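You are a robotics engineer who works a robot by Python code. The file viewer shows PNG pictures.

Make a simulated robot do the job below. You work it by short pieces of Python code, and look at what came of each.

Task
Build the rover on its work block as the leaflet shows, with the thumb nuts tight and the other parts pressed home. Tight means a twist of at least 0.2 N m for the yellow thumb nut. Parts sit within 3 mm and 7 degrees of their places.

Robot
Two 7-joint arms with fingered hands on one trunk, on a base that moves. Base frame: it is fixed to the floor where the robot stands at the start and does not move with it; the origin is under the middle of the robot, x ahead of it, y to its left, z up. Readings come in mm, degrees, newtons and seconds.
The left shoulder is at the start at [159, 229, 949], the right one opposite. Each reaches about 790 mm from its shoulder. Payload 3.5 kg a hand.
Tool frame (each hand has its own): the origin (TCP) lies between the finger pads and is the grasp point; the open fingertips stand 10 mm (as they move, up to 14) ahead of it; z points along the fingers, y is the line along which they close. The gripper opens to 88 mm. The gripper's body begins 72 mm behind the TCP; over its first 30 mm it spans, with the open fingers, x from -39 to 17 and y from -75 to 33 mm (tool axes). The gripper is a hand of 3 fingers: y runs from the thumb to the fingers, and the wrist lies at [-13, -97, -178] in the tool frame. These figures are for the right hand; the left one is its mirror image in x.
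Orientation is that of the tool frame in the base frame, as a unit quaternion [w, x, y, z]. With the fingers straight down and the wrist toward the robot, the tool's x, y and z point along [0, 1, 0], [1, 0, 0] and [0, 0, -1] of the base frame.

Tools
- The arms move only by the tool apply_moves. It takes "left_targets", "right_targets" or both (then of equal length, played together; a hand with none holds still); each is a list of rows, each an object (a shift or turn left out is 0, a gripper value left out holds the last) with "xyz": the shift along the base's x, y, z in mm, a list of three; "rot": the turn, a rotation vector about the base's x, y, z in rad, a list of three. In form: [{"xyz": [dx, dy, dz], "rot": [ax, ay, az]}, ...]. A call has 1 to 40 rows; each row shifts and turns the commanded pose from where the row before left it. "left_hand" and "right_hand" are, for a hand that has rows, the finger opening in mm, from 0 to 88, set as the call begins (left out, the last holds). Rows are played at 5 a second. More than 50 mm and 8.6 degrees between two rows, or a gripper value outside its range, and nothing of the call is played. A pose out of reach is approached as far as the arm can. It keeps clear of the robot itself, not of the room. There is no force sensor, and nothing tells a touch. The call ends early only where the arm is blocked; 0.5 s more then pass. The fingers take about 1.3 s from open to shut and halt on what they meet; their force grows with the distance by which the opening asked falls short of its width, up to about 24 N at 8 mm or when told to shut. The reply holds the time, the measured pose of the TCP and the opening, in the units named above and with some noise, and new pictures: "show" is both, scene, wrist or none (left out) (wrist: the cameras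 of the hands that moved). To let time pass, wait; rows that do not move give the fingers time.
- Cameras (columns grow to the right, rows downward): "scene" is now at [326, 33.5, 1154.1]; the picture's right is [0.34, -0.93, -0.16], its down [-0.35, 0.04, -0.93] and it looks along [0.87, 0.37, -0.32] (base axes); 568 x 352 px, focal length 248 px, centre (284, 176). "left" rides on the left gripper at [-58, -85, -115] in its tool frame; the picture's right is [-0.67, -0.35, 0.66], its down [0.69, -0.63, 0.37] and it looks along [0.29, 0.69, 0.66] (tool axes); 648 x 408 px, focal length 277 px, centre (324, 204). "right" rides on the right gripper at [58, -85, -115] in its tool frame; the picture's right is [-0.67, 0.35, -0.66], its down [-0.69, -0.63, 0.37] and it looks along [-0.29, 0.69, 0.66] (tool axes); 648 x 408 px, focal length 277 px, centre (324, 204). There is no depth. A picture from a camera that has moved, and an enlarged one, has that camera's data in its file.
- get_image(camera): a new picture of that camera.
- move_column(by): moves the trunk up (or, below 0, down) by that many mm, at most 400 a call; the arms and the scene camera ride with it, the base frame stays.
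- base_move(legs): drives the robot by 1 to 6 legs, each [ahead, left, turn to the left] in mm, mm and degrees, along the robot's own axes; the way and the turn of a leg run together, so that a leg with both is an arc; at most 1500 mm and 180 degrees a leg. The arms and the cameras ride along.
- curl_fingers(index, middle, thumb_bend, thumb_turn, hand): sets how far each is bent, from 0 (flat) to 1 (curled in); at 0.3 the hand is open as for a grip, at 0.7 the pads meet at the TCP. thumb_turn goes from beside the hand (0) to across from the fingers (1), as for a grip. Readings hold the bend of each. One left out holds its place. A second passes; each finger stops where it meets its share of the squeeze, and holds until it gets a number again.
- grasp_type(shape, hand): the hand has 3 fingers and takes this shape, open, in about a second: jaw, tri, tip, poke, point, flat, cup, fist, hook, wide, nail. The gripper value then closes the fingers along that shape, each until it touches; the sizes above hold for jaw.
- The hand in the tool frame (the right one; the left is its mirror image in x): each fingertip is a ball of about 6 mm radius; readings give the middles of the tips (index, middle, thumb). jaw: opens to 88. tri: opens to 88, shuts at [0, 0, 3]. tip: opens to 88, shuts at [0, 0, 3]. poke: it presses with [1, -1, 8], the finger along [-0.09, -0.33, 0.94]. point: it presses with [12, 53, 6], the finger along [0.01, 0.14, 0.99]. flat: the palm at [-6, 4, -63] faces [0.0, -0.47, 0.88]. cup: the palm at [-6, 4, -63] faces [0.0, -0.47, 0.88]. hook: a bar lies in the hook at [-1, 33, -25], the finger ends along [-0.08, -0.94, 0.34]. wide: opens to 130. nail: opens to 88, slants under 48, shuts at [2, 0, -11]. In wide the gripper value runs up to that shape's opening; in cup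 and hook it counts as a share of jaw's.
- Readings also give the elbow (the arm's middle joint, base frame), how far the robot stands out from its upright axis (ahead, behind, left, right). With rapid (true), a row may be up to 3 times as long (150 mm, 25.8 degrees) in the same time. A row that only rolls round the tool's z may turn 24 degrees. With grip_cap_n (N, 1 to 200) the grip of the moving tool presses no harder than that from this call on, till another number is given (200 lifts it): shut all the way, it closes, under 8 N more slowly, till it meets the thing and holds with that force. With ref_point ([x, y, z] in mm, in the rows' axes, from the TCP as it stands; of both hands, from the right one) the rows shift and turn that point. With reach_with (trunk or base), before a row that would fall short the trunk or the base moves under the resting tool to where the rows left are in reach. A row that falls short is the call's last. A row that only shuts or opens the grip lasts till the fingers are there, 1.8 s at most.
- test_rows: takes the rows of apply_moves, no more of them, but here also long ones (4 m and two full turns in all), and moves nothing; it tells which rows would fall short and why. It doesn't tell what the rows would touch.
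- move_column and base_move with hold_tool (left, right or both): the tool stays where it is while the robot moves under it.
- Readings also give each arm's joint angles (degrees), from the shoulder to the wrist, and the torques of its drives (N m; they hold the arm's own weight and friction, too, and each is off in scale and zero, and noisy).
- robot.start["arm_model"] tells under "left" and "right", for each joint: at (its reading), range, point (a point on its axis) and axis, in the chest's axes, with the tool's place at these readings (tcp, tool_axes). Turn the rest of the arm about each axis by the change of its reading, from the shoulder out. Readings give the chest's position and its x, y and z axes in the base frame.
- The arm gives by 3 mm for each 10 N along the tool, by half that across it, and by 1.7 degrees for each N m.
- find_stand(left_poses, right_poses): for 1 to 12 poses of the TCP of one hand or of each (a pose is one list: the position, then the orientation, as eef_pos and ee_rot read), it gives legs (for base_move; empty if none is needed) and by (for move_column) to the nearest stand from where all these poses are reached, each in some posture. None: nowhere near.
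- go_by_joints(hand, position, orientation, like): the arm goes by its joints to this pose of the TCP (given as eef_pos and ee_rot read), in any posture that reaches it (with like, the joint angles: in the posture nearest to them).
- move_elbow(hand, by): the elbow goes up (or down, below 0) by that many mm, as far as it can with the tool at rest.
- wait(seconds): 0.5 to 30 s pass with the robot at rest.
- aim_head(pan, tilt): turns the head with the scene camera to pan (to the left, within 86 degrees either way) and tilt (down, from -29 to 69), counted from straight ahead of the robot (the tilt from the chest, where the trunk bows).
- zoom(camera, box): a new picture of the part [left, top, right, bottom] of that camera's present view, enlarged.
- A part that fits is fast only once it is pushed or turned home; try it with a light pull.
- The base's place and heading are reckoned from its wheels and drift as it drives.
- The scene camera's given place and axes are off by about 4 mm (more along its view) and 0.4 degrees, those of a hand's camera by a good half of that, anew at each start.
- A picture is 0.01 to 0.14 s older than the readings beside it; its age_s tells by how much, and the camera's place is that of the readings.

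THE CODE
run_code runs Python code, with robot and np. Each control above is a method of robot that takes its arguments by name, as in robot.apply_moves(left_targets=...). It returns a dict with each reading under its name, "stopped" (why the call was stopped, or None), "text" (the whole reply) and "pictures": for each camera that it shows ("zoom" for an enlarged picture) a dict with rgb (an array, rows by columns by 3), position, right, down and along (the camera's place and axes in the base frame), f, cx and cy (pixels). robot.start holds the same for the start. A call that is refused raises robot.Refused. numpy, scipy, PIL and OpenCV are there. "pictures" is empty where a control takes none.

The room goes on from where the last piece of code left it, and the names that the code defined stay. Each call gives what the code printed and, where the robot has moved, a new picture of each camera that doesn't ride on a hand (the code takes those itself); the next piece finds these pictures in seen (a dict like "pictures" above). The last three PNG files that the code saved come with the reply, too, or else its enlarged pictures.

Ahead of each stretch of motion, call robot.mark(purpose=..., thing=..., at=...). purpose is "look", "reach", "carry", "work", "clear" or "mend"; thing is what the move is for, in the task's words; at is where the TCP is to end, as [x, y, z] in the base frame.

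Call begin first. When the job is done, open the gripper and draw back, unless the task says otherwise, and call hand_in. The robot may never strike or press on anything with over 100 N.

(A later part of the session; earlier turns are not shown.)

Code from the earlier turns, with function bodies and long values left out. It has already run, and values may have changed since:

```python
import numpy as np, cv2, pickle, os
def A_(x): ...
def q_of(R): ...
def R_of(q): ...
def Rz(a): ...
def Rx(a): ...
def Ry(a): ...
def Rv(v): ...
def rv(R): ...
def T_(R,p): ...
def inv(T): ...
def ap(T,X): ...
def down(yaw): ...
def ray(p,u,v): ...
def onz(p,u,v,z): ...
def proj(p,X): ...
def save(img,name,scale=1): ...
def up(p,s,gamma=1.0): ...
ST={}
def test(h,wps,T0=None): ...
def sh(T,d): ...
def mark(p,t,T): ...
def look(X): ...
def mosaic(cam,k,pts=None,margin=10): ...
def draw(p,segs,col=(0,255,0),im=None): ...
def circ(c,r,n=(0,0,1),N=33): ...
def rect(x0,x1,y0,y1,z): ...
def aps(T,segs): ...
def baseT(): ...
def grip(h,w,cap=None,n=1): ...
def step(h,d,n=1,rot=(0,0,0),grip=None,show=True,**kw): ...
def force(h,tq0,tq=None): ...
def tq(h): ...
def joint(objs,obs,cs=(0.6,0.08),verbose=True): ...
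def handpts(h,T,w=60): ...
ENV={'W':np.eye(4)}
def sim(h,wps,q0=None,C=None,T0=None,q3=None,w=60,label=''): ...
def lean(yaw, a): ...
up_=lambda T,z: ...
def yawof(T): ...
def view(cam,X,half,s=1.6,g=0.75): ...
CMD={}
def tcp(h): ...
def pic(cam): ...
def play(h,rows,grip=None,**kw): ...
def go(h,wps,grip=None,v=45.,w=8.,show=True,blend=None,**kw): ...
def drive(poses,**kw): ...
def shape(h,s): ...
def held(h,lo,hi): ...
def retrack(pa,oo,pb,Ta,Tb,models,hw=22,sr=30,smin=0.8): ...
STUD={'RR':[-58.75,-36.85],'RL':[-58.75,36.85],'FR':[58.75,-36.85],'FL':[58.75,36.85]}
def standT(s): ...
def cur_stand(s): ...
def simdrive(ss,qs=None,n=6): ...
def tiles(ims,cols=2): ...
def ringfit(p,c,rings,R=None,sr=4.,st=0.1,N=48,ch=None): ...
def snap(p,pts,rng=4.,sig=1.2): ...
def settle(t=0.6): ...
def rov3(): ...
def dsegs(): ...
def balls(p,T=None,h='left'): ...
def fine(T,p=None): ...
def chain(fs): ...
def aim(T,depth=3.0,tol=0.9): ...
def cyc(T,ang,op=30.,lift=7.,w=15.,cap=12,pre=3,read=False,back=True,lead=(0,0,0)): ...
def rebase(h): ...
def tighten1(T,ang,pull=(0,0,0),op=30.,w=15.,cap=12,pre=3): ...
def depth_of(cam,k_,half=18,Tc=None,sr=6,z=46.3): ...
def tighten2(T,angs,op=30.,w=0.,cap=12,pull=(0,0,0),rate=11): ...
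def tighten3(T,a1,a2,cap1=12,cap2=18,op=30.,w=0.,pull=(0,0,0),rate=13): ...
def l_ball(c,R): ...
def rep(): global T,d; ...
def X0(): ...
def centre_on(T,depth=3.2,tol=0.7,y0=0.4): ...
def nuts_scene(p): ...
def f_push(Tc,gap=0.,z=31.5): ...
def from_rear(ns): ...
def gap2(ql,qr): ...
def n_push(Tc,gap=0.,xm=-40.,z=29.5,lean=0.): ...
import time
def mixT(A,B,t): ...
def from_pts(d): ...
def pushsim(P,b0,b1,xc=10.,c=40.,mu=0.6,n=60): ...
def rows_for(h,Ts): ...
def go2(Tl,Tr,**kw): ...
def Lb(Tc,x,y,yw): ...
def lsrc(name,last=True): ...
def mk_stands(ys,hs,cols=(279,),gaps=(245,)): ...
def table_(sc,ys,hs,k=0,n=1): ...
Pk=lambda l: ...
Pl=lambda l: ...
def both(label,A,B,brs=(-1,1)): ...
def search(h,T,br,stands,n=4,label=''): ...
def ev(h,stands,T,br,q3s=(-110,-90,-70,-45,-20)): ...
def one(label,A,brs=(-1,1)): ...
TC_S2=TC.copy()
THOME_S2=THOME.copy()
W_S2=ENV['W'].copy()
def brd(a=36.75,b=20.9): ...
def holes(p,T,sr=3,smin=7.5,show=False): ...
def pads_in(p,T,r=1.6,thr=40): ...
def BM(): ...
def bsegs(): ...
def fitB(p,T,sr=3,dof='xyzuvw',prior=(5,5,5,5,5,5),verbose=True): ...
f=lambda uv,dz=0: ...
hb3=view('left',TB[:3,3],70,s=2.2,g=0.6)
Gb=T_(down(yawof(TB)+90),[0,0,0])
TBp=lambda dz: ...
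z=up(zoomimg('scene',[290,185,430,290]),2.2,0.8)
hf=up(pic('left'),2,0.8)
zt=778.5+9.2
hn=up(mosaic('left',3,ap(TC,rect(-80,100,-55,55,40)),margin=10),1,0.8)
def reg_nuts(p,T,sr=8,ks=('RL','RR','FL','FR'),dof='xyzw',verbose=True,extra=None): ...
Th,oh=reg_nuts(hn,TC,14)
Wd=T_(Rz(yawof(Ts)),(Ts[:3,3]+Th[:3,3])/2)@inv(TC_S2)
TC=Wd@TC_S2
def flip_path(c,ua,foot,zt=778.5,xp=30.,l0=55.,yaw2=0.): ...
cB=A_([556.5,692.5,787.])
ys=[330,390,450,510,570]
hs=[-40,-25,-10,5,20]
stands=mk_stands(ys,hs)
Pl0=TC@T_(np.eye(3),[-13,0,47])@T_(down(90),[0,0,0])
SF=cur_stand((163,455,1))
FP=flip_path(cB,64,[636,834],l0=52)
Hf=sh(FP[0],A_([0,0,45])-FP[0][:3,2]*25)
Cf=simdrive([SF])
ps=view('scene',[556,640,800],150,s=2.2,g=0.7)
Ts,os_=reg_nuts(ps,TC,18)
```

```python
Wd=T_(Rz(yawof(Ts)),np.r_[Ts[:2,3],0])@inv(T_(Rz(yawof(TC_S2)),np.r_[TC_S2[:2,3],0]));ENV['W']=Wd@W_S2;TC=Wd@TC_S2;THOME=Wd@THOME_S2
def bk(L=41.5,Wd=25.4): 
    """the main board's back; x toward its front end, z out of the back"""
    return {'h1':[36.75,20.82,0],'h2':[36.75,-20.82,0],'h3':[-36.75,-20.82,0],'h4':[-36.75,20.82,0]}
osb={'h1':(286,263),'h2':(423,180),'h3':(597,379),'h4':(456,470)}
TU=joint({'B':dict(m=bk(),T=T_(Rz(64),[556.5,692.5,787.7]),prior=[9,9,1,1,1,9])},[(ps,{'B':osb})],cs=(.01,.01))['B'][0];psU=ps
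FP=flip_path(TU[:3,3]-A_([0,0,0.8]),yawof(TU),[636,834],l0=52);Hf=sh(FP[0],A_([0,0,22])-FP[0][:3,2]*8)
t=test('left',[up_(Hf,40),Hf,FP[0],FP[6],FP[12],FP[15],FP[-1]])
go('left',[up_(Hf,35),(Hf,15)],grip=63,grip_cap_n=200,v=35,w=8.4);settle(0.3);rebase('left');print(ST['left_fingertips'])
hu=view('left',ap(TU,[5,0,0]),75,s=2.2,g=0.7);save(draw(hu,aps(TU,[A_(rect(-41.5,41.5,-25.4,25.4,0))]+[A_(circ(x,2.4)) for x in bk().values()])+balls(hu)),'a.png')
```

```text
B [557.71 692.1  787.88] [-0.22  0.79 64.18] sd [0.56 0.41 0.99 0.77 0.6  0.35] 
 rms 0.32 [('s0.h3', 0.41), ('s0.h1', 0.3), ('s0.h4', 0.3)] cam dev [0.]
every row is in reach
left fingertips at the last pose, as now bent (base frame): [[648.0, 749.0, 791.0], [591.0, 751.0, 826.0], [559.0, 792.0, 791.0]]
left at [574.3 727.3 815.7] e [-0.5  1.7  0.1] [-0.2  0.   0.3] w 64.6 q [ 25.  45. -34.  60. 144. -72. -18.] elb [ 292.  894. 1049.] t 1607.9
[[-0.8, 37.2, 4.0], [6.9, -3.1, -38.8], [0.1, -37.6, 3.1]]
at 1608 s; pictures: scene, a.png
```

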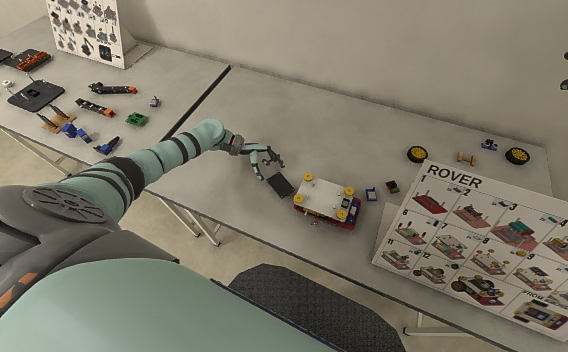

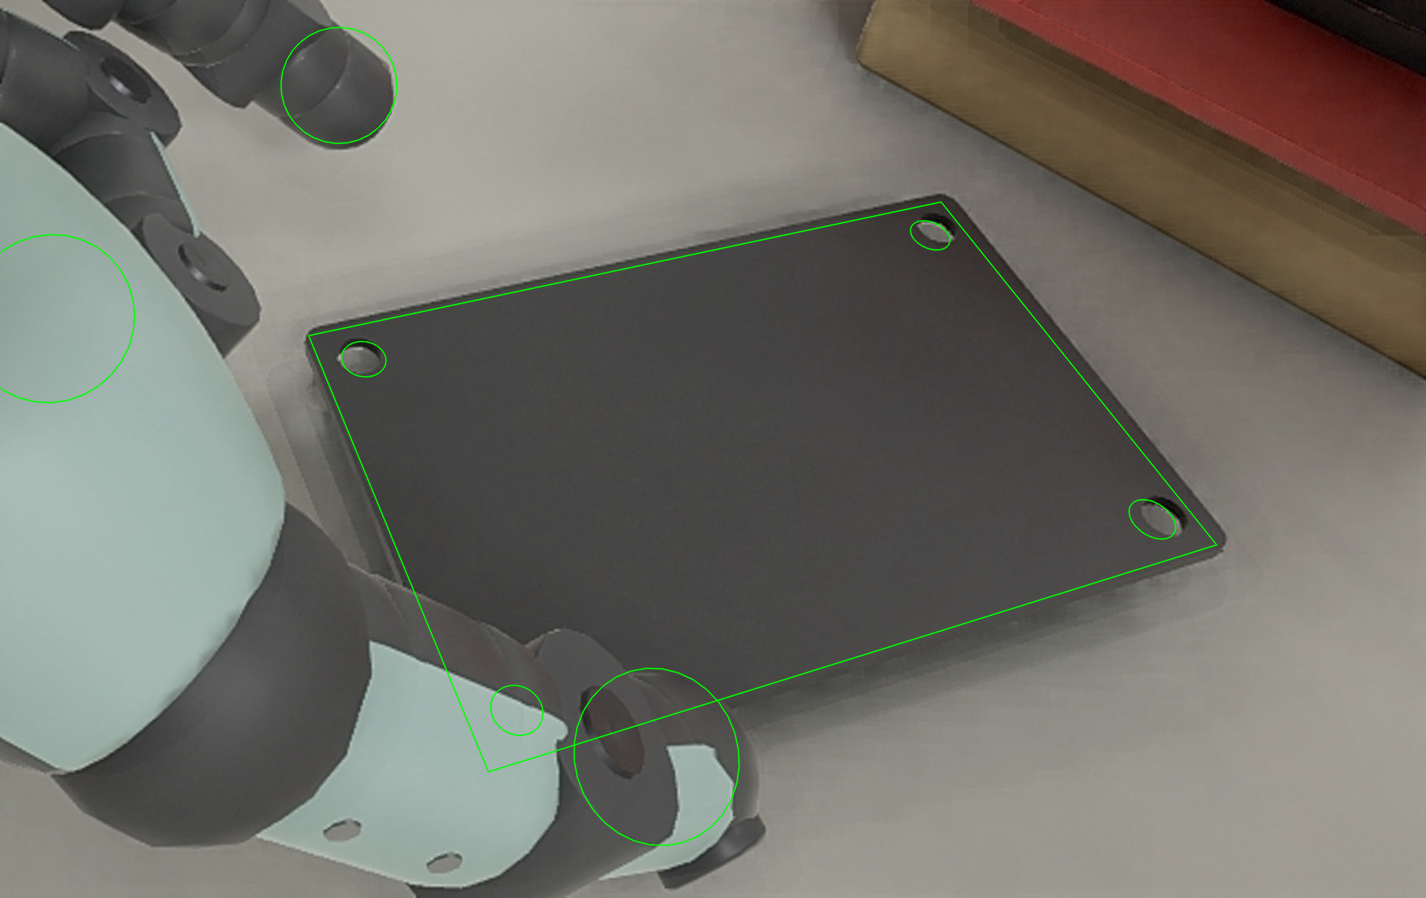

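```python
def bk2(L=41.6,Wd=25.6):
    return dict(bk(),eR=[[-38,-Wd,0],[38,-Wd,0]],eU=[[-L,-22,0],[-L,22,0]],eL=[[-38,Wd,-1.7],[38,Wd,-1.7]])
ou={'h2':(362,358),'h3':(934,229),'h4':(1161,516),'eR':snap(hu,[(400,307),(620,261),(880,206)],rng=5),'eU':snap(hu,[(1000,253),(1100,378),(1190,492)],rng=5),'eL':snap(hu,[(800,690),(1000,626),(1170,571)],rng=5)}
U=joint({'B':dict(m=bk2,dims=dict(L=41.6,Wd=25.6),dsig=0.2,T=TU,prior=[9,9,3,.5,.8,9])},[(hu,{'B':ou})],cs=(.01,.01));TU=U['B'][0]
FP=flip_path(ap(TU,[0,0,-0.6]),yawof(TU),[636,834],zt=TU[2,3]-9.3,l0=52)
print(FP[0][:3,3],ap(inv(TU)@FP[0],A_([[0,31.5,3],[0,-31.5,2.5],[7,-3,-39]])).round(1))
print([np.degrees(np.linalg.norm(rv(b[:3,:3]@a[:3,:3].T))).round(1) for a,b in zip(FP,FP[1:])],[np.linalg.norm(b[:3,3]-a[:3,3]).round() for a,b in zip(FP,FP[1:])])
tq0=tq('left');go('left',[(up_(FP[0],8),8),(up_(FP[0],1.5),4)],show=False);settle(0.3);print(force('left',tq0).round(1))
hu2=view('left',ap(TU,[5,0,0]),75,s=2.2,g=0.7);save(draw(hu2,aps(TU,[A_(rect(-41.6,41.6,-25.6,25.6,0))]+[A_(circ(x,2.4)) for x in bk().values()])+balls(hu2)),'a.png')
print(ap(inv(TU)@tcp('left'),A_(ST['left_fingertips'])).round(1))
ps=view('scene',ap(TU,[30,0,10]),70,s=2.2,g=0.7);save(ps['rgb'],'b.png')
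```

```text
B [557.09 693.39 790.13] [-0.3   1.14 64.3 ] sd [0.29 0.31 0.48 0.33 0.43 0.3 ] {'L': 41.98, 'Wd': 25.81}
 rms 0.12 [('l0.h3', 0.16), ('l0.h2', 0.14), ('l0.eU', 0.12)] cam dev [0.]
[571.02 722.33 791.2 ] [[ 29.8 -31.5  -0.4]
 [ 30.1  31.5   0.3]
 [ 66.8   2.9  20.9]]
[np.float64(7.5), np.float64(7.5), np.float64(7.5), np.float64(7.5), np.float64(7.5), np.float64(7.5), np.float64(7.5), np.float64(7.5), np.float64(7.5), np.float64(7.5), np.float64(7.5), np.float64(7.5), np.float64(7.0), np.float64(8.0), np.float64(5.0), np.float64(0.0), np.float64(0.0), np.float64(3.9), np.float64(3.8), np.float64(3.5), np.float64(2.8)] [np.float64(13.0), np.float64(12.0), np.float64(14.0), np.float64(16.0), np.float64(17.0), np.float64(17.0), np.float64(17.0), np.float64(16.0), np.float64(13.0), np.float64(11.0), np.float64(7.0), np.float64(5.0), np.float64(9.0), np.float64(10.0), np.float64(10.0), np.float64(11.0), np.float64(12.0), np.float64(14.0), np.float64(14.0), np.float64(12.0), np.float64(10.0)]
[-0.4 -0.7  0.3]
[[ 28.5 -37.2   1.1]
 [ 66.5   3.   22.4]
 [ 29.7  37.6   1.4]]
at 1609 s; pictures: scene, a.png, b.png
```

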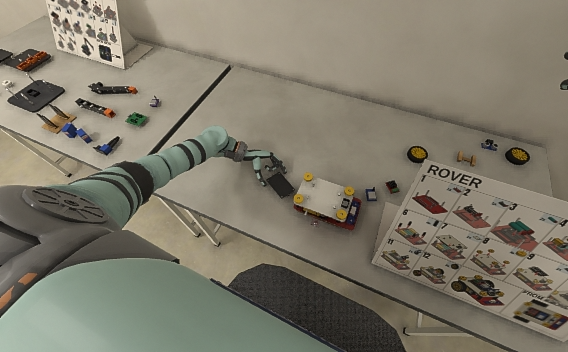

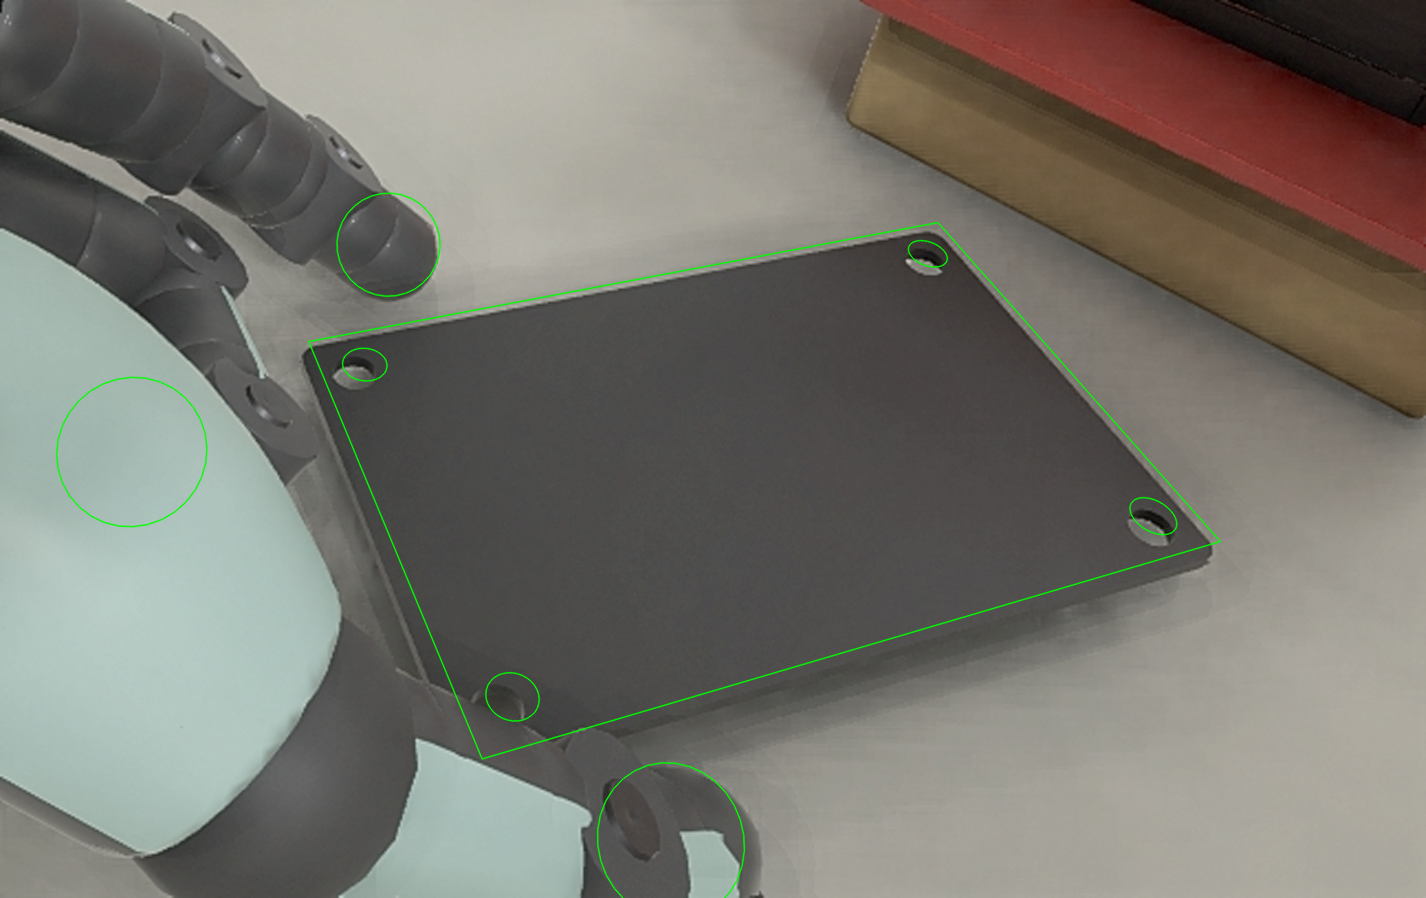

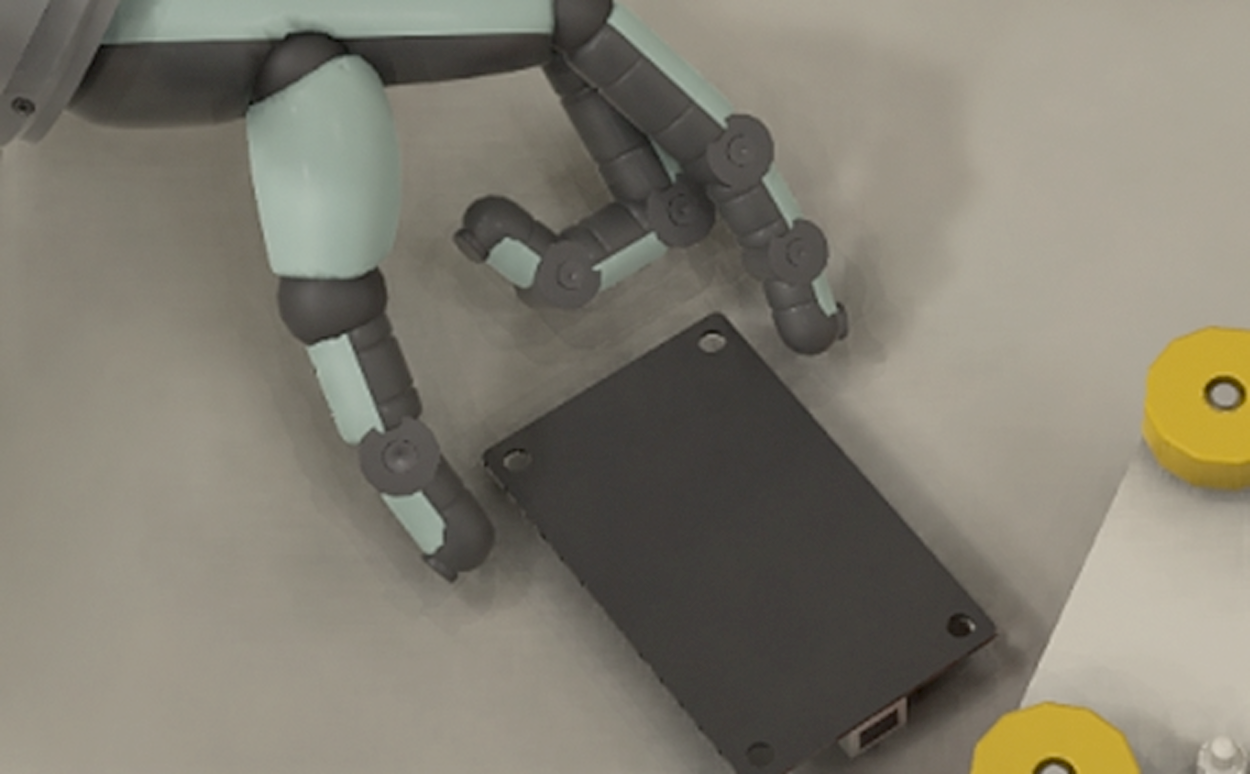

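```python
def fit_back(p,T,pa,oa,Ta):
    o=retrack(pa,{'B':{k:v for k,v in oa.items() if k[0]=='h'}},p,{'B':Ta},{'B':T},{'B':bk2()},hw=30,sr=25,smin=0.6)['B']
    T=joint({'B':dict(m=bk2(41.98,25.8),T=T,dof='xyz',prior=[9,9,3,.5,.8,9])},[(p,{'B':o})],cs=(.01,.01),verbose=False)['B'][0];M=bk2(41.98,25.8)
    for e in ('eR','eU','eL'):
        a,b=A_(M[e]);ts=(0.1,0.5,0.9) if e!='eL' else (0.05,0.25,0.45);o[e]=snap(p,[proj(p,ap(T,a+(b-a)*t)) for t in ts],rng=6)
    o={k:v for k,v in o.items() if k[0]=='e' or k=='h2'}
    return joint({'B':dict(m=M,T=T,dof='xyzw',prior=[9,9,3,.5,.8,1])},[(p,{'B':o})],cs=(.01,.01))['B'][0]
T2=fit_back(hu2,TU,hu,ou,TU);tp=ap(inv(T2)@tcp('left'),A_(ST['left_fingertips']));print(tp.round(1))
dz=-0.8-(tp[0,2]+tp[2,2])/2;dy=-(tp[0,1]+tp[2,1])/2;print(dz,dy)
step('left',A_([0,0,dz])+T2[:3,1]*dy,1,show=False,grip=58);settle(0.3);print(force('left',tq0).round(1))
hu3=view('left',ap(TU,[5,0,0]),75,s=2.2,g=0.7);T3=fit_back(hu3,T2,hu,ou,TU);print(ap(inv(T3)@tcp('left'),A_(ST['left_fingertips'])).round(1))
save(draw(hu3,aps(T3,[A_(rect(-41.98,41.98,-25.8,25.8,0))]+[A_(circ(x,2.4)) for x in bk().values()])+balls(hu3)),'a.png')
```

```text
B [556.83 694.66 789.61] [-0.3   1.14 64.26] sd [0.23 0.2  0.27 0.21] 
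 rms 0.16 [('l0.h2', 0.26), ('l0.eR', 0.17), ('l0.eL', 0.06)] cam dev [0.]
[[ 27.4 -38.    1.6]
 [ 65.5   2.2  22.8]
 [ 28.7  36.8   1.9]]
-2.525306040934643 0.5727219952512321
[-0.4 -0.7  0.2]
B [556.24 694.05 790.54] [-0.29  1.14 64.98] sd [0.24 0.23 0.28 0.2 ] 
 rms 0.31 [('l0.eL', 0.58), ('l0.h2', 0.2), ('l0.eR', 0.1)] cam dev [0.]
[[ 29.6 -35.5  -2.1]
 [ 67.1   1.2  19.6]
 [ 29.9  35.5  -1.2]]
at 1611 s; pictures: scene, a.png
```

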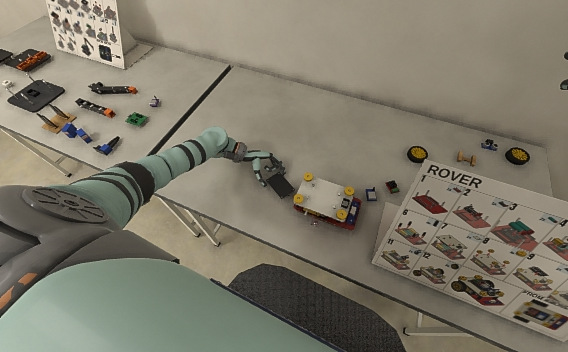

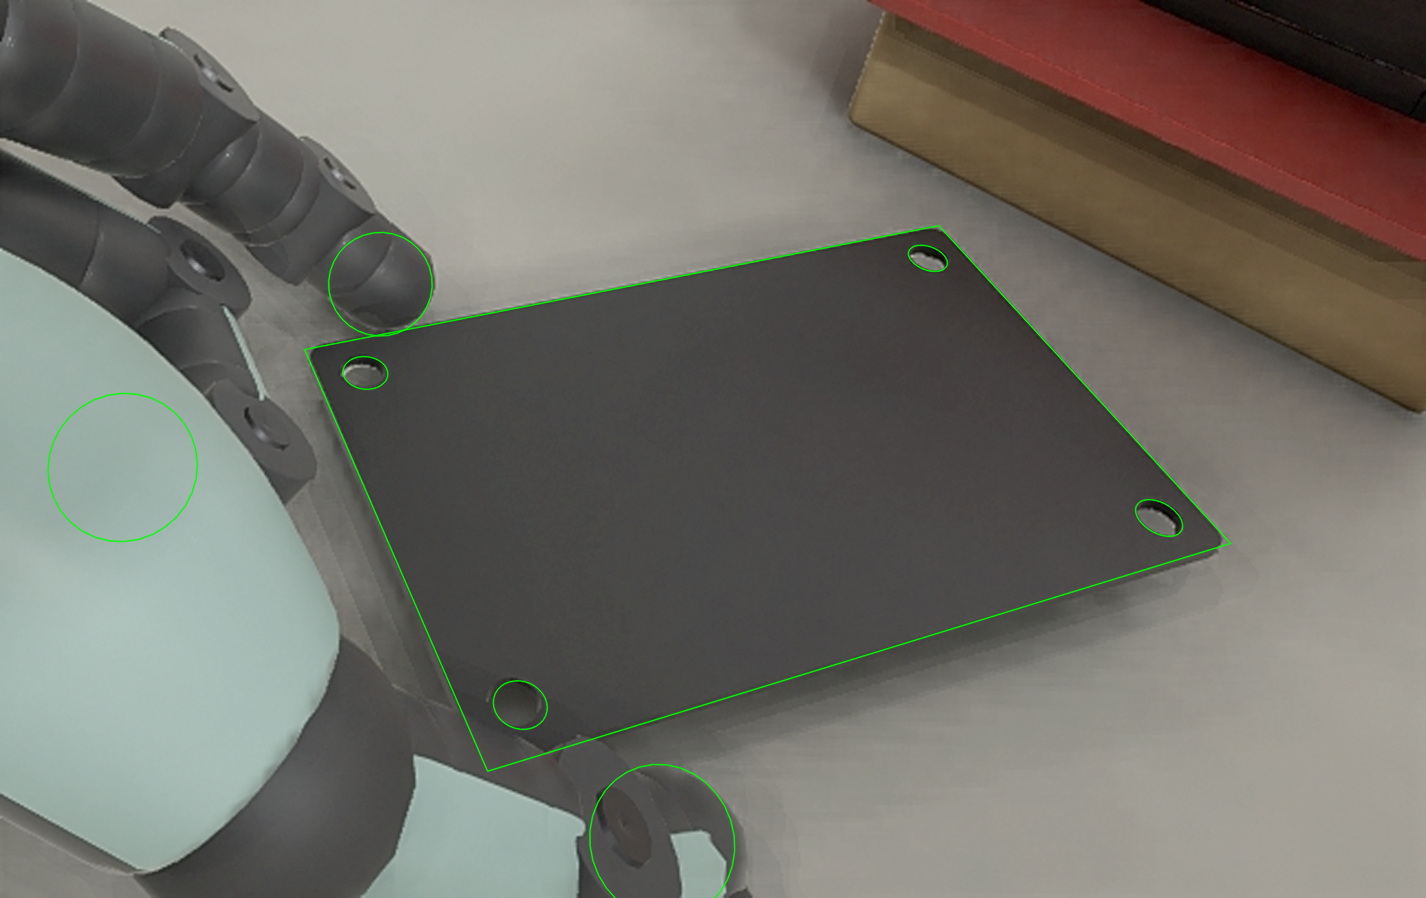

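```python
Pn=ap(tcp('left'),[0,0,2.7]);FP=flip_path(Pn-30*Rz(yawof(TU))[:,0],yawof(TU),[636,834],zt=780.0,l0=52)
grip('left',44,4,n=3);held('left',47,54)
play('left',rows_for('left',FP[1:15]));w1=ST['left_gripper_width'];print(w1,ST['left_fingertips'],ST['t']);s1=pic('scene');l1=pic('left')
if w1>46.5:
    play('left',rows_for('left',FP[15:]));print(ST['left_gripper_width'],ST['left_fingertips'],ST['t']);l2=pic('left')
    play('left',[{'xyz':[0,0,0.02]}]*2,grip=62);settle(0.3)
save(tiles([l1['rgb'],pic('left')['rgb']],2),'a.png');save(view('scene',[620,790,800],130,s=2.2,g=0.7)['rgb'],'b.png')
```

```text
width 48.2 tips [[-0.1, 27.6, 3.4], [7.4, -3.6, -45.6], [-0.8, -32.6, 3.1]] pos [569.9, 721.7, 790.4] None
43.6 [[-0.1, 27.6, 3.4], [7.3, -2.5, -40.8], [-0.3, -29.3, 3.0]] 1615.3
at 1615 s; pictures: scene, a.png, b.png
```

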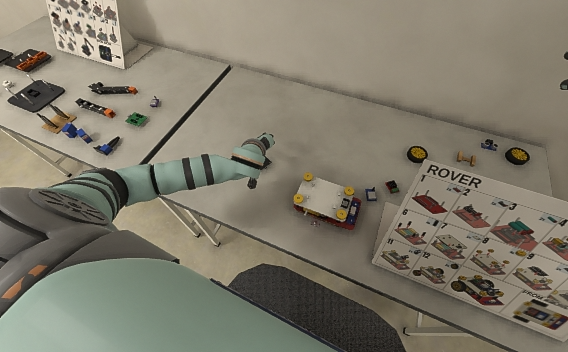

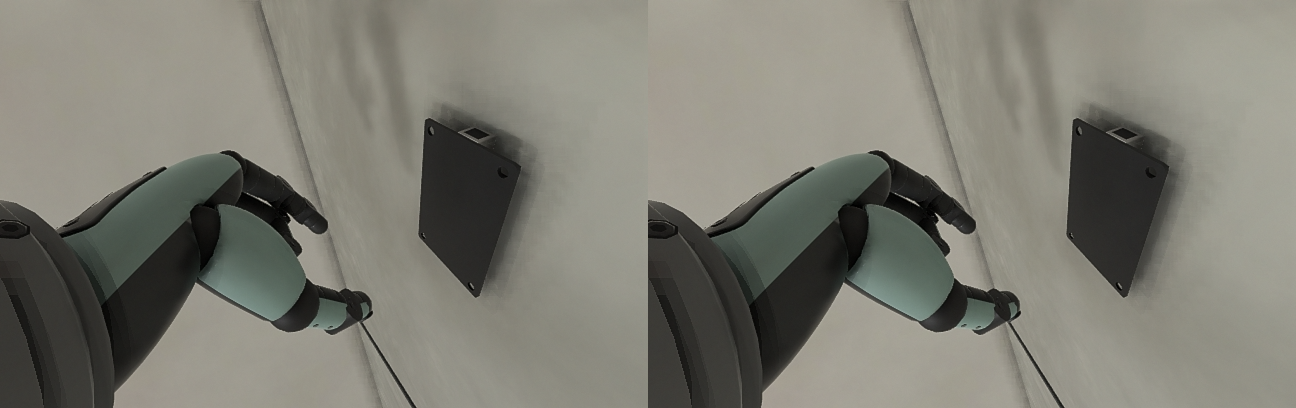

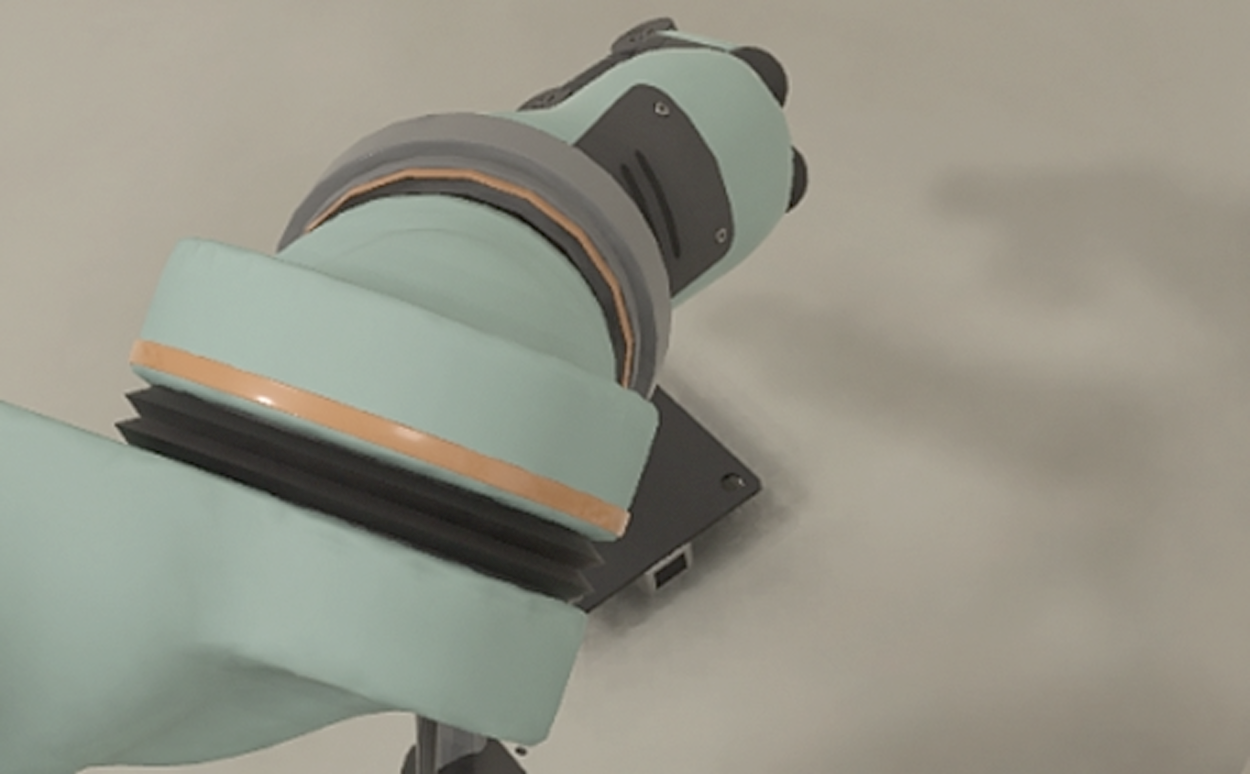

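```python
rebase('left');hv=up(pic('left'),2,0.8);ps=view('scene',[620,790,800],130,s=2.2,g=0.7)
P=A_([onz(hv,u*2,v*2,788.5) for u,v in ((431,130),(502,173),(474,285),(425,235))]);print(P.round(1),[np.linalg.norm(P[i]-P[(i+1)%4]).round(1) for i in range(4)])
print('scene hole',onz(ps,733,482,788.5).round(1),'usb',onz(ps,668,567,783).round(1))
print([ap(T,[0,0,2.7]).round(0).tolist() for T in FP[:15]])
hv2=view('left',P.mean(0),60,s=2.2,g=0.6);save(hv2['rgb'],'a.png')
```

```text
[[619.1 762.5 788.5]
 [578.9 778.4 788.5]
 [600.1 844.8 788.5]
 [640.2 831.1 788.5]] [np.float64(43.3), np.float64(69.7), np.float64(42.4), np.float64(71.8)]
scene hole [616.2 762.7 788.5] usb [594.5 766.1 783. ]
[[570.0, 721.0, 789.0], [571.0, 723.0, 801.0], [575.0, 729.0, 811.0], [580.0, 738.0, 820.0], [587.0, 750.0, 829.0], [595.0, 763.0, 837.0], [603.0, 777.0, 843.0], [611.0, 791.0, 848.0], [619.0, 805.0, 853.0], [626.0, 816.0, 855.0], [631.0, 826.0, 857.0], [635.0, 832.0, 857.0], [636.0, 834.0, 853.0], [632.0, 826.0, 852.0], [628.0, 817.0, 850.0]]
at 1615 s; pictures: a.png
```

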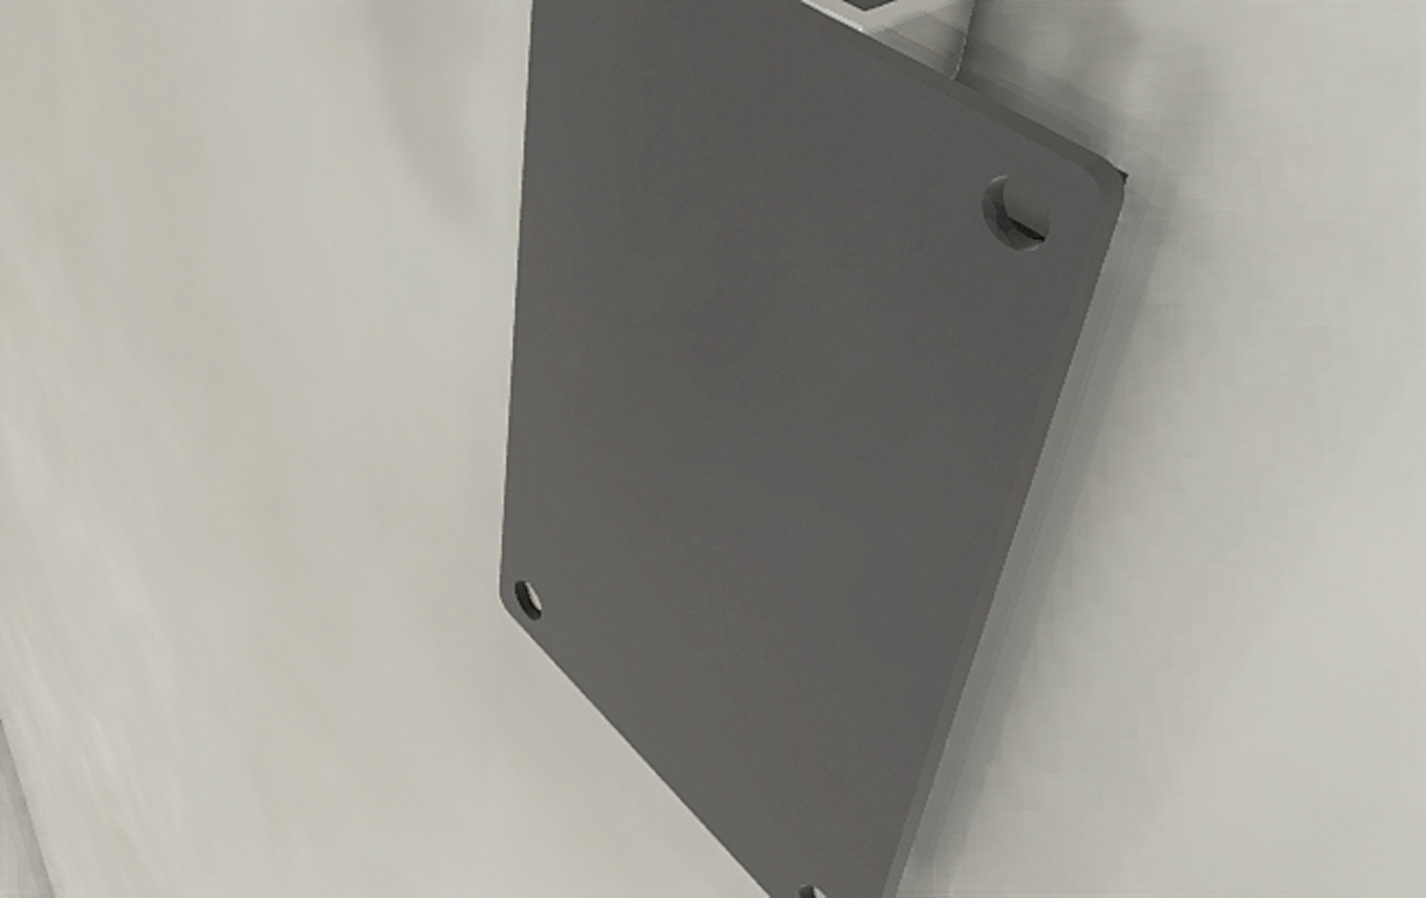

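```python
Tt_=tcp('left');f1=view('left',ap(Tt_,[0,5,-25]),75,s=2.2,g=0.6);save(f1['rgb'],'a.png');print(ST['left_fingertips'],ST['left_bend'])
CMD.pop('right',None);Tr_=tcp('right');f2=view('right',ap(Tr_,[0,5,-22]),65,s=2.2,g=0.6);save(f2['rgb'],'b.png');print(ST['right_fingertips'],ST['right_bend'])
try:
    import mujoco;print('mujoco',mujoco.__version__)
except Exception as e: print(e)
try:
    import numba;print('numba')
except Exception as e: print(e)
```

```text
[[-0.1, 27.6, 3.4], [7.3, -2.5, -40.8], [-0.3, -29.3, 3.0]] [0.5, 0.93, 0.51, 1.0]
[[5.2, 19.0, 3.3], [-8.6, 18.1, 2.8], [-0.2, -19.9, 2.9]] [0.58, 0.59, 0.59, 1.0]
mujoco 3.10.0
No module named 'numba'
at 1615 s; pictures: a.png, b.png
```

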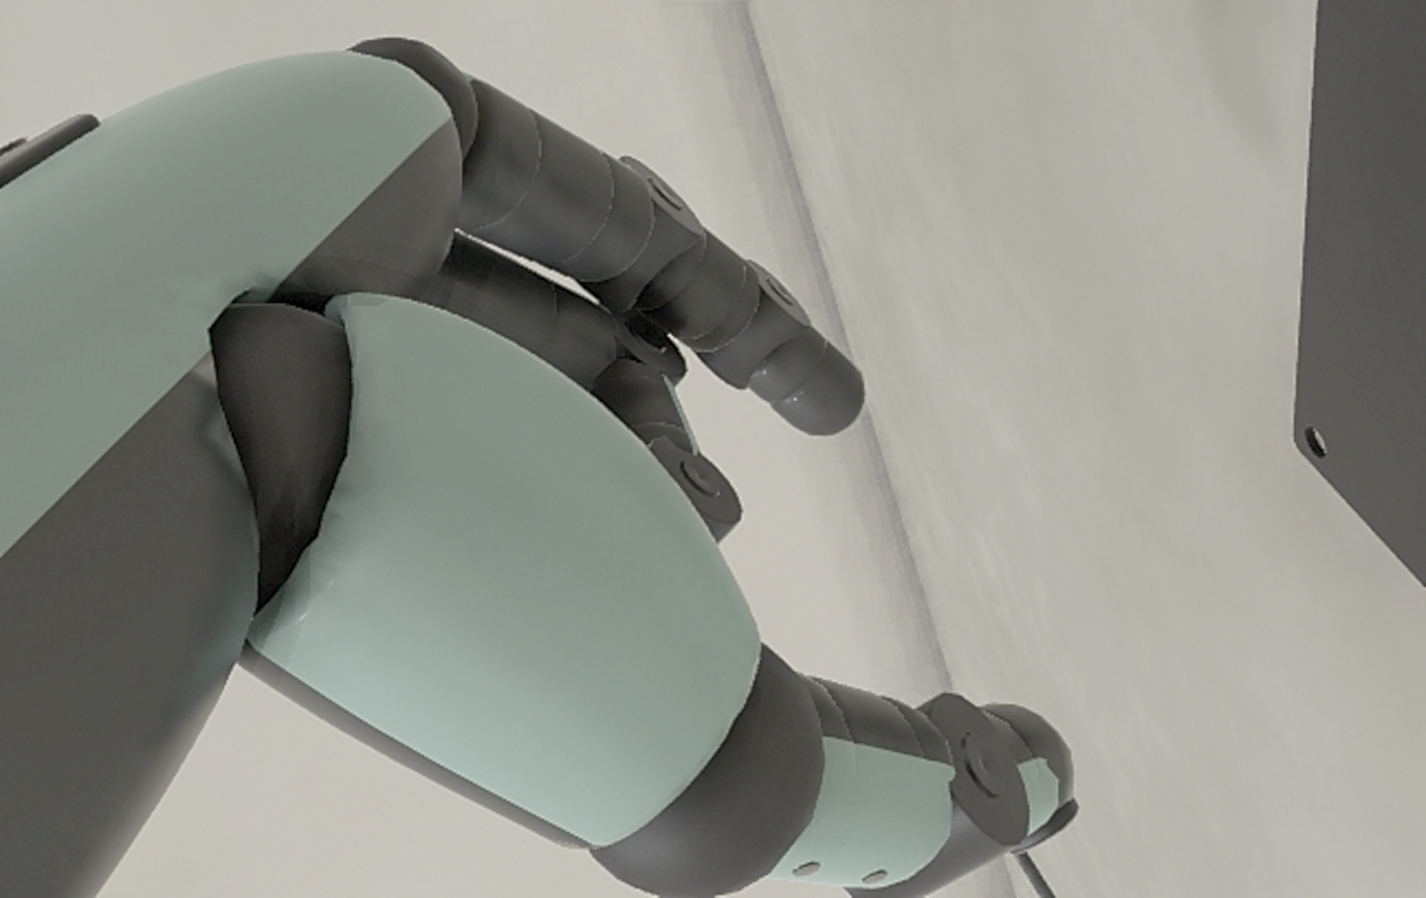

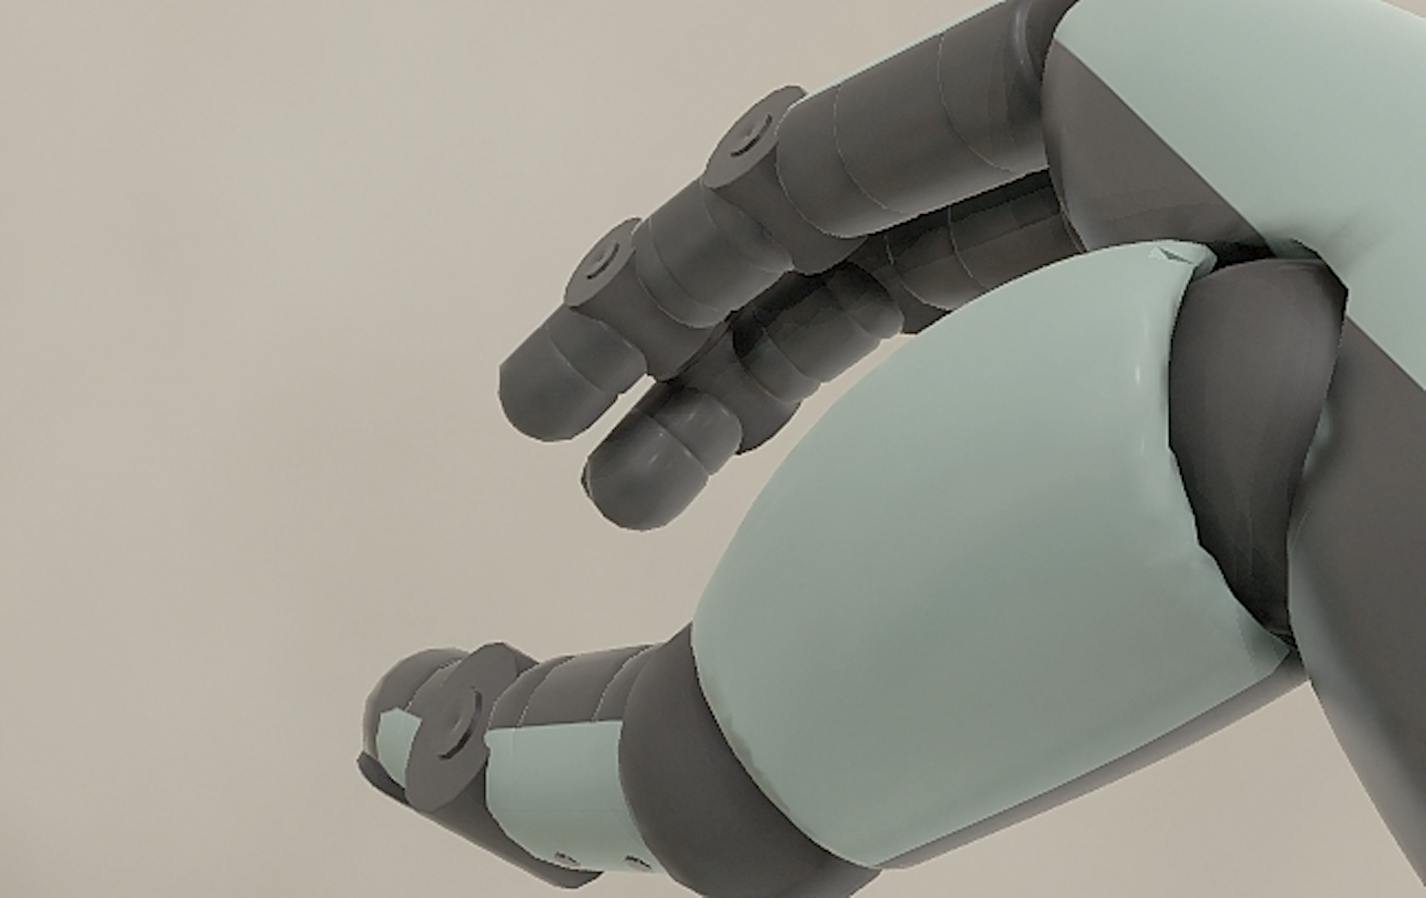

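```python
def tx(p,T,uv,x):
    o,d=ray(p,*uv);o=ap(inv(T),o);d=T[:3,:3].T@d;return (o+d*(x-o[0])/d[0]).round(1)
print('left tip44: PIP',tx(f1,Tt_,(665,192),-8.5),'DIP',tx(f1,Tt_,(778,290),-7),'tip',tx(f1,Tt_,(822,392),0),'thumb IP',tx(f1,Tt_,(982,765),-8),'tip',tx(f1,Tt_,(1015,762),0),'nail',tx(f1,Tt_,(1077,806),-4),tx(f1,Tt_,(1012,852),-4))
print('right jaw25: PIP',tx(f2,Tr_,(750,135),14),'DIP',tx(f2,Tr_,(600,260),12),'tip',tx(f2,Tr_,(553,388),5),'thumb IP',tx(f2,Tr_,(457,725),8),'nail',tx(f2,Tr_,(358,762),4))
print('left tip63: PIP',tx(hu3,FP[0],(200,262),-8.5),'DIP',tx(hu3,FP[0],(345,178),-7),'tip',tx(hu3,FP[0],(381,283),0),'| PIP?',tx(hu3,FP[0],(213,73),-8.5),'thumb IP',tx(hu3,FP[0],(625,820),-8),'nail',tx(hu3,FP[0],(750,880),-4))
print('board grip jaw48',tx(hb3,up_(Gb,24),(440,120),-12))
```

```text
left tip44: PIP [ -8.5  40.  -27. ] DIP [-7.  33.5 -8.7] tip [ 0.  26.9  3.3] thumb IP [ -8.  -36.9 -16.3] tip [  0.  -28.1   5.3] nail [ -4.  -35.7   5.2] [ -4.  -42.  -10.8]
right jaw25: PIP [ 14.   32.7 -28.5] DIP [12.  27.9 -6.7] tip [ 5.  19.6  3.7] thumb IP [  8.  -29.4 -15.7] nail [  4.  -26.3   5.5]
left tip63: PIP [ -8.5   5.8 -41.5] DIP [-7.  39.6 -8. ] tip [ 0.  34.   2.1] | PIP? [ -8.5  43.7 -27.6] thumb IP [ -8.  -41.5 -16. ] nail [ -4.  -41.8   6.5]
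board grip jaw48 [-12.   17.6 -14.1]
at 1615 s; pictures: none, as the robot has not moved
```

```python
import mujoco
def toy(mu=1.0,mut=0.5,tor=0.01,imp=10,tau=0.01,d=0.95,mass=0.02,two=False,cap=8,extra='',noslip=0,obj=None):
    def fing(name,x,s,pts,rad):
        g=''.join('<geom type="capsule" class="f" size="%g" fromto="0 %g %g 0 %g %g"/>'%(r/1e3,s*a[0]/1e3,a[1]/1e3,s*b[0]/1e3,b[1]/1e3) for a,b,r in zip(pts,pts[1:],rad))
        g+='<geom type="capsule" class="f" size="0.001" friction="0.4" priority="2" fromto="-0.003 %g 0.0085 0.003 %g 0.0085"/>'%(s*0.0105,s*0.0105)
        return '<body name="%s" pos="%g 0 0"><inertial pos="0 0 0" mass="0.02" diaginertia="1e-5 1e-5 1e-5"/><joint name="%s" type="slide" axis="0 %d 0" damping="30" armature="0.05"/><joint type="slide" axis="0 0 1" stiffness="2000" damping="20" armature="0.05"/><joint type="slide" axis="1 0 0" stiffness="1500" damping="20" armature="0.05"/>%s</body>'%(name,x/1e3,name,s,g)
    F=[(6,3.3),(12.4,-9),(18.4,-27),(16,-65)];Th=[(6.3,3),(14.3,-16),(24,-50)]
    fs_=[('i',0 if two else -5,1,F,(5.8,6.2,7.5))]+([] if two else [('m',9,1,F,(5.8,6.2,7.5))])+[('t',0,-1,Th,(6.3,7))]
    box=lambda c,h:'<geom type="box" pos="%g %g %g" size="%g %g %g" density="1"/>'%(*(A_(c)/1e3),*(A_(h)/1e3))
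    ob=obj or (box([0,0,-0.9],[42,25.8,0.9])+''.join(box([x,y,3.5],[12.1,3.95,3.5]) for x in (-17,19) for y in (-13.95,13.95))+box([-38,0,4],[3.8,5.7,4]))
    nf=1 if two else 2
    xml="""<mujoco><compiler settotalmass="-1"/><option timestep="0.002" cone="elliptic" impratio="%g" integrator="implicitfast" noslip_iterations="%d"/><default><geom solref="%g 1" solimp="%g %g 0.001" friction="%g 0.002 0.0001"/><default class="f"><geom contype="2" conaffinity="1" condim="4" priority="1" friction="%g %g 0.0001"/></default></default>
    <worldbody><geom type="plane" size="1 1 .1"/>%s<body name="b"><freejoint/><inertial pos="-0.002 0 0.0012" mass="%g" diaginertia="%g %g %g"/>%s</body>
    <body name="h" mocap="true"/><body name="hand" gravcomp="1"><freejoint/><inertial pos="0 0 -0.05" mass="1" diaginertia=".01 .01 .01"/><geom class="f" type="capsule" size="0.015" fromto="0 -0.05 -0.09 0 0.015 -0.075"/>%s</body></worldbody>
    <equality><weld body1="h" body2="hand" solref="0.01 1" solimp="0.99 0.99 0.001"/></equality><actuator>%s</actuator></mujoco>"""%(imp,noslip,tau,d,d,mut,mu,tor,extra,mass,mass*2.2e-4,mass*5.9e-4,mass*8e-4,ob,''.join(fing(*f) for f in fs_),''.join('<position joint="%s" kp="%g" forcerange="%g 30"/>'%(f[0],6000 if f[0]=='t' else 6000/nf,-cap if f[0]=='t' else -(cap+0.5)/nf) for f in fs_))
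    return mujoco.MjModel.from_xml_string(xml)
def runtoy(m,TB,path,rec=None):
    """path: list of (time, hand pose in mm with the table at z=0, opening)"""
    d=mujoco.MjData(m);d.qpos[:3]=TB[:3,3]/1e3;d.qpos[3:7]=q_of(TB[:3,:3]);T=path[0][1];d.qpos[7:10]=T[:3,3]/1e3;d.qpos[10:14]=q_of(T[:3,:3]);d.qpos[14::3]=path[0][2]/2e3;out=[]
    for (t0,A,wa),(t1,B,wb) in zip(path,path[1:]):
        n=max(1,int((t1-t0)/0.01));dr=rv(B[:3,:3]@A[:3,:3].T)
        for i in range(1,n+1):
            s=i/n;d.mocap_pos[0]=(A[:3,3]+(B[:3,3]-A[:3,3])*s)/1e3;d.mocap_quat[0]=q_of(Rv(dr*s)@A[:3,:3]);d.ctrl[:]=(wa+(wb-wa)*s)/2e3;mujoco.mj_step(m,d,5)
        out.append((t1,T_(R_of(d.qpos[3:7]),d.qpos[:3]*1e3),B,(d.qpos[14]+d.qpos[-3])*1e3))
    return out
def test_edge(e,**k):
    m=toy(extra='<geom type="box" pos="0 0 0.006" size="0.025 0.015 0.006"/>',**k);TBt=T_(np.eye(3),[0,0,13.8]);G=T_(down(90),[-1,0,12.9+3.1+e])
    o=runtoy(m,TBt,[(0,G,60),(0.5,G,43),(1,G,43),(2,up_(G,80),43)]+[(t,up_(G,80),43) for t in range(3,25)])
    return next((t for t,B,H_,w in o[2:] if B[2,3]<60),99)
t0=time.time()
for k in (dict(imp=10),dict(imp=10,tau=0.005),dict(imp=10,d=0.98,tau=0.005),dict(imp=1),dict(imp=30,d=0.99,tau=0.005)):
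    print(k,[[test_edge(e,cap=c,**k) for e in (-0.5,0,0.5,1.2)] for c in (8,2)])
print(time.time()-t0)
```

```text
{'imp': 10} [[99, 20, 10, 2], [99, 19, 12, 5]]
{'imp': 10, 'tau': 0.005} [[99, 99, 21, 3], [99, 99, 23, 9]]
{'imp': 10, 'd': 0.98, 'tau': 0.005} [[99, 99, 99, 6], [99, 99, 99, 20]]
{'imp': 1} [[4, 3, 2, 2], [4, 3, 3, 2]]
{'imp': 30, 'd': 0.99, 'tau': 0.005} [[99, 99, 99, 99], [99, 99, 99, 99]]
36.20213270187378
at 1615 s; pictures: none, as the robot has not moved
```

```python
UP0=T_(Ry(1.1)@Rx(180),[0,0,7.35])
def tilt_of(B): return np.degrees(np.arccos(np.clip(-B[2,2],-1,1)))
def test_tip(e,**k):
    m=toy(two=True,cap=4,**k);P=flip_path([0,0,7.7+e],0,[158,0],zt=0,l0=52)
    o=runtoy(m,UP0,[(0,P[0],60),(0.5,P[0],44),(1,P[0],44)]+[(1+0.2*i,T,44) for i,T in enumerate(P) if i]+[(6,P[-1],62),(7,P[-1],62)])
    return next((i for i,(t,B,H_,w) in enumerate(o[2:]) if w<46),99),round(tilt_of(o[-1][1]))
for k in (dict(),dict(tor=0.002),dict(tor=0.005),dict(imp=3),dict(mu=0.6,tor=0.003),dict(tau=0.005)):
    print(k,[test_tip(e,**k) for e in (-1,-0.5,0,0.5,1,1.5)])
```

```text
{} [(6, 23), (7, 22), (99, 180), (99, 180), (99, 180), (10, 1)]
{'tor': 0.002} [(5, 37), (9, 180), (99, 180), (99, 180), (99, 180), (11, 1)]
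{'tor': 0.005} [(5, 34), (9, 13), (99, 180), (99, 180), (99, 180), (10, 1)]
{'imp': 3} [(0, 180), (0, 180), (99, 180), (99, 180), (19, 180), (2, 1)]
{'mu': 0.6, 'tor': 0.003} [(2, 1), (6, 11), (99, 180), (99, 180), (99, 180), (8, 1)]
{'tau': 0.005} [(16, 180), (18, 180), (99, 180), (99, 180), (99, 180), (18, 180)]
at 1615 s; pictures: none, as the robot has not moved
```

```python
def Lpose(h,z,p,w,dx=0.):
    R=Rx(p)@down(90);return T_(R,A_([dx,h,z])-R@A_([0,-w/2-6.3,3]))
def Lpath(keys,dh=0,dz=0,dx=0): return [(t,Lpose(h+dh,z+dz,p,w,dx),w) for t,h,z,p,w in keys]
print(ap(Lpose(-24,15,20,60),[[0,36,3.3],[0,-36.3,3],[0,-97,-178]]).round(0))
def dense(keys,dt=0.2):
    K=A_(keys);ts=np.arange(0,K[-1,0]+1e-6,dt);return [tuple([t]+[np.interp(t,K[:,0],K[:,i]) for i in range(1,5)]) for t in ts]
def show_run(keys,dh=0,dz=0,**k):
    o=runtoy(toy(**k),UP0,Lpath(dense(keys),dh,dz));return o
K1=[(0,-23,20,10,66),(0.4,-23,15.5,10,66),(1.2,-27,8.5,10,66),(1.8,-27,8.5,12,36),(3.2,-27,9,35,8),(3.6,-27,9,35,8),(4.6,-55,12,35,60),(5.4,-75,30,35,70),(6,-75,30,35,70)]
for k in (dict(cap=4),dict(cap=4,mu=0.6),dict(cap=4,mu=1.5),dict(cap=4,mut=1.0)):
    o=show_run(K1,**k);print(k,[round(tilt_of(B)) for t,B,H_,w in o],o[-1][1][:3,3].round(0))
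```

```text
[[   0.   44.   39.]
 [   0.  -24.   15.]
 [  -0. -143.  164.]]
{'cap': 4} [1, 2, 11, 20, 42, 42, 42, 42, 42, 43, 47, 50, 54, 58, 62, 65, 66, 67, 79, 82, 75, 66, 4, 1, 1, 1, 1, 1, 1, 1] [0. 4. 7.]
{'cap': 4, 'mu': 0.6} [1, 2, 11, 20, 41, 42, 41, 38, 37, 45, 54, 65, 76, 86, 96, 105, 106, 106, 144, 148, 152, 155, 158, 157, 180, 180, 180, 180, 180, 180] [  1. -32.   2.]
{'cap': 4, 'mu': 1.5} [1, 2, 11, 20, 42, 42, 42, 42, 42, 42, 46, 50, 54, 58, 61, 65, 66, 66, 70, 71, 63, 57, 1, 1, 1, 1, 1, 1, 1, 1] [ 0. -3.  7.]
{'cap': 4, 'mut': 1.0} [1, 3, 11, 21, 32, 42, 41, 41, 41, 41, 44, 48, 51, 55, 58, 61, 62, 62, 71, 78, 72, 64, 3, 1, 1, 1, 1, 1, 1, 1] [0. 2. 7.]
at 1615 s; pictures: none, as the robot has not moved
```

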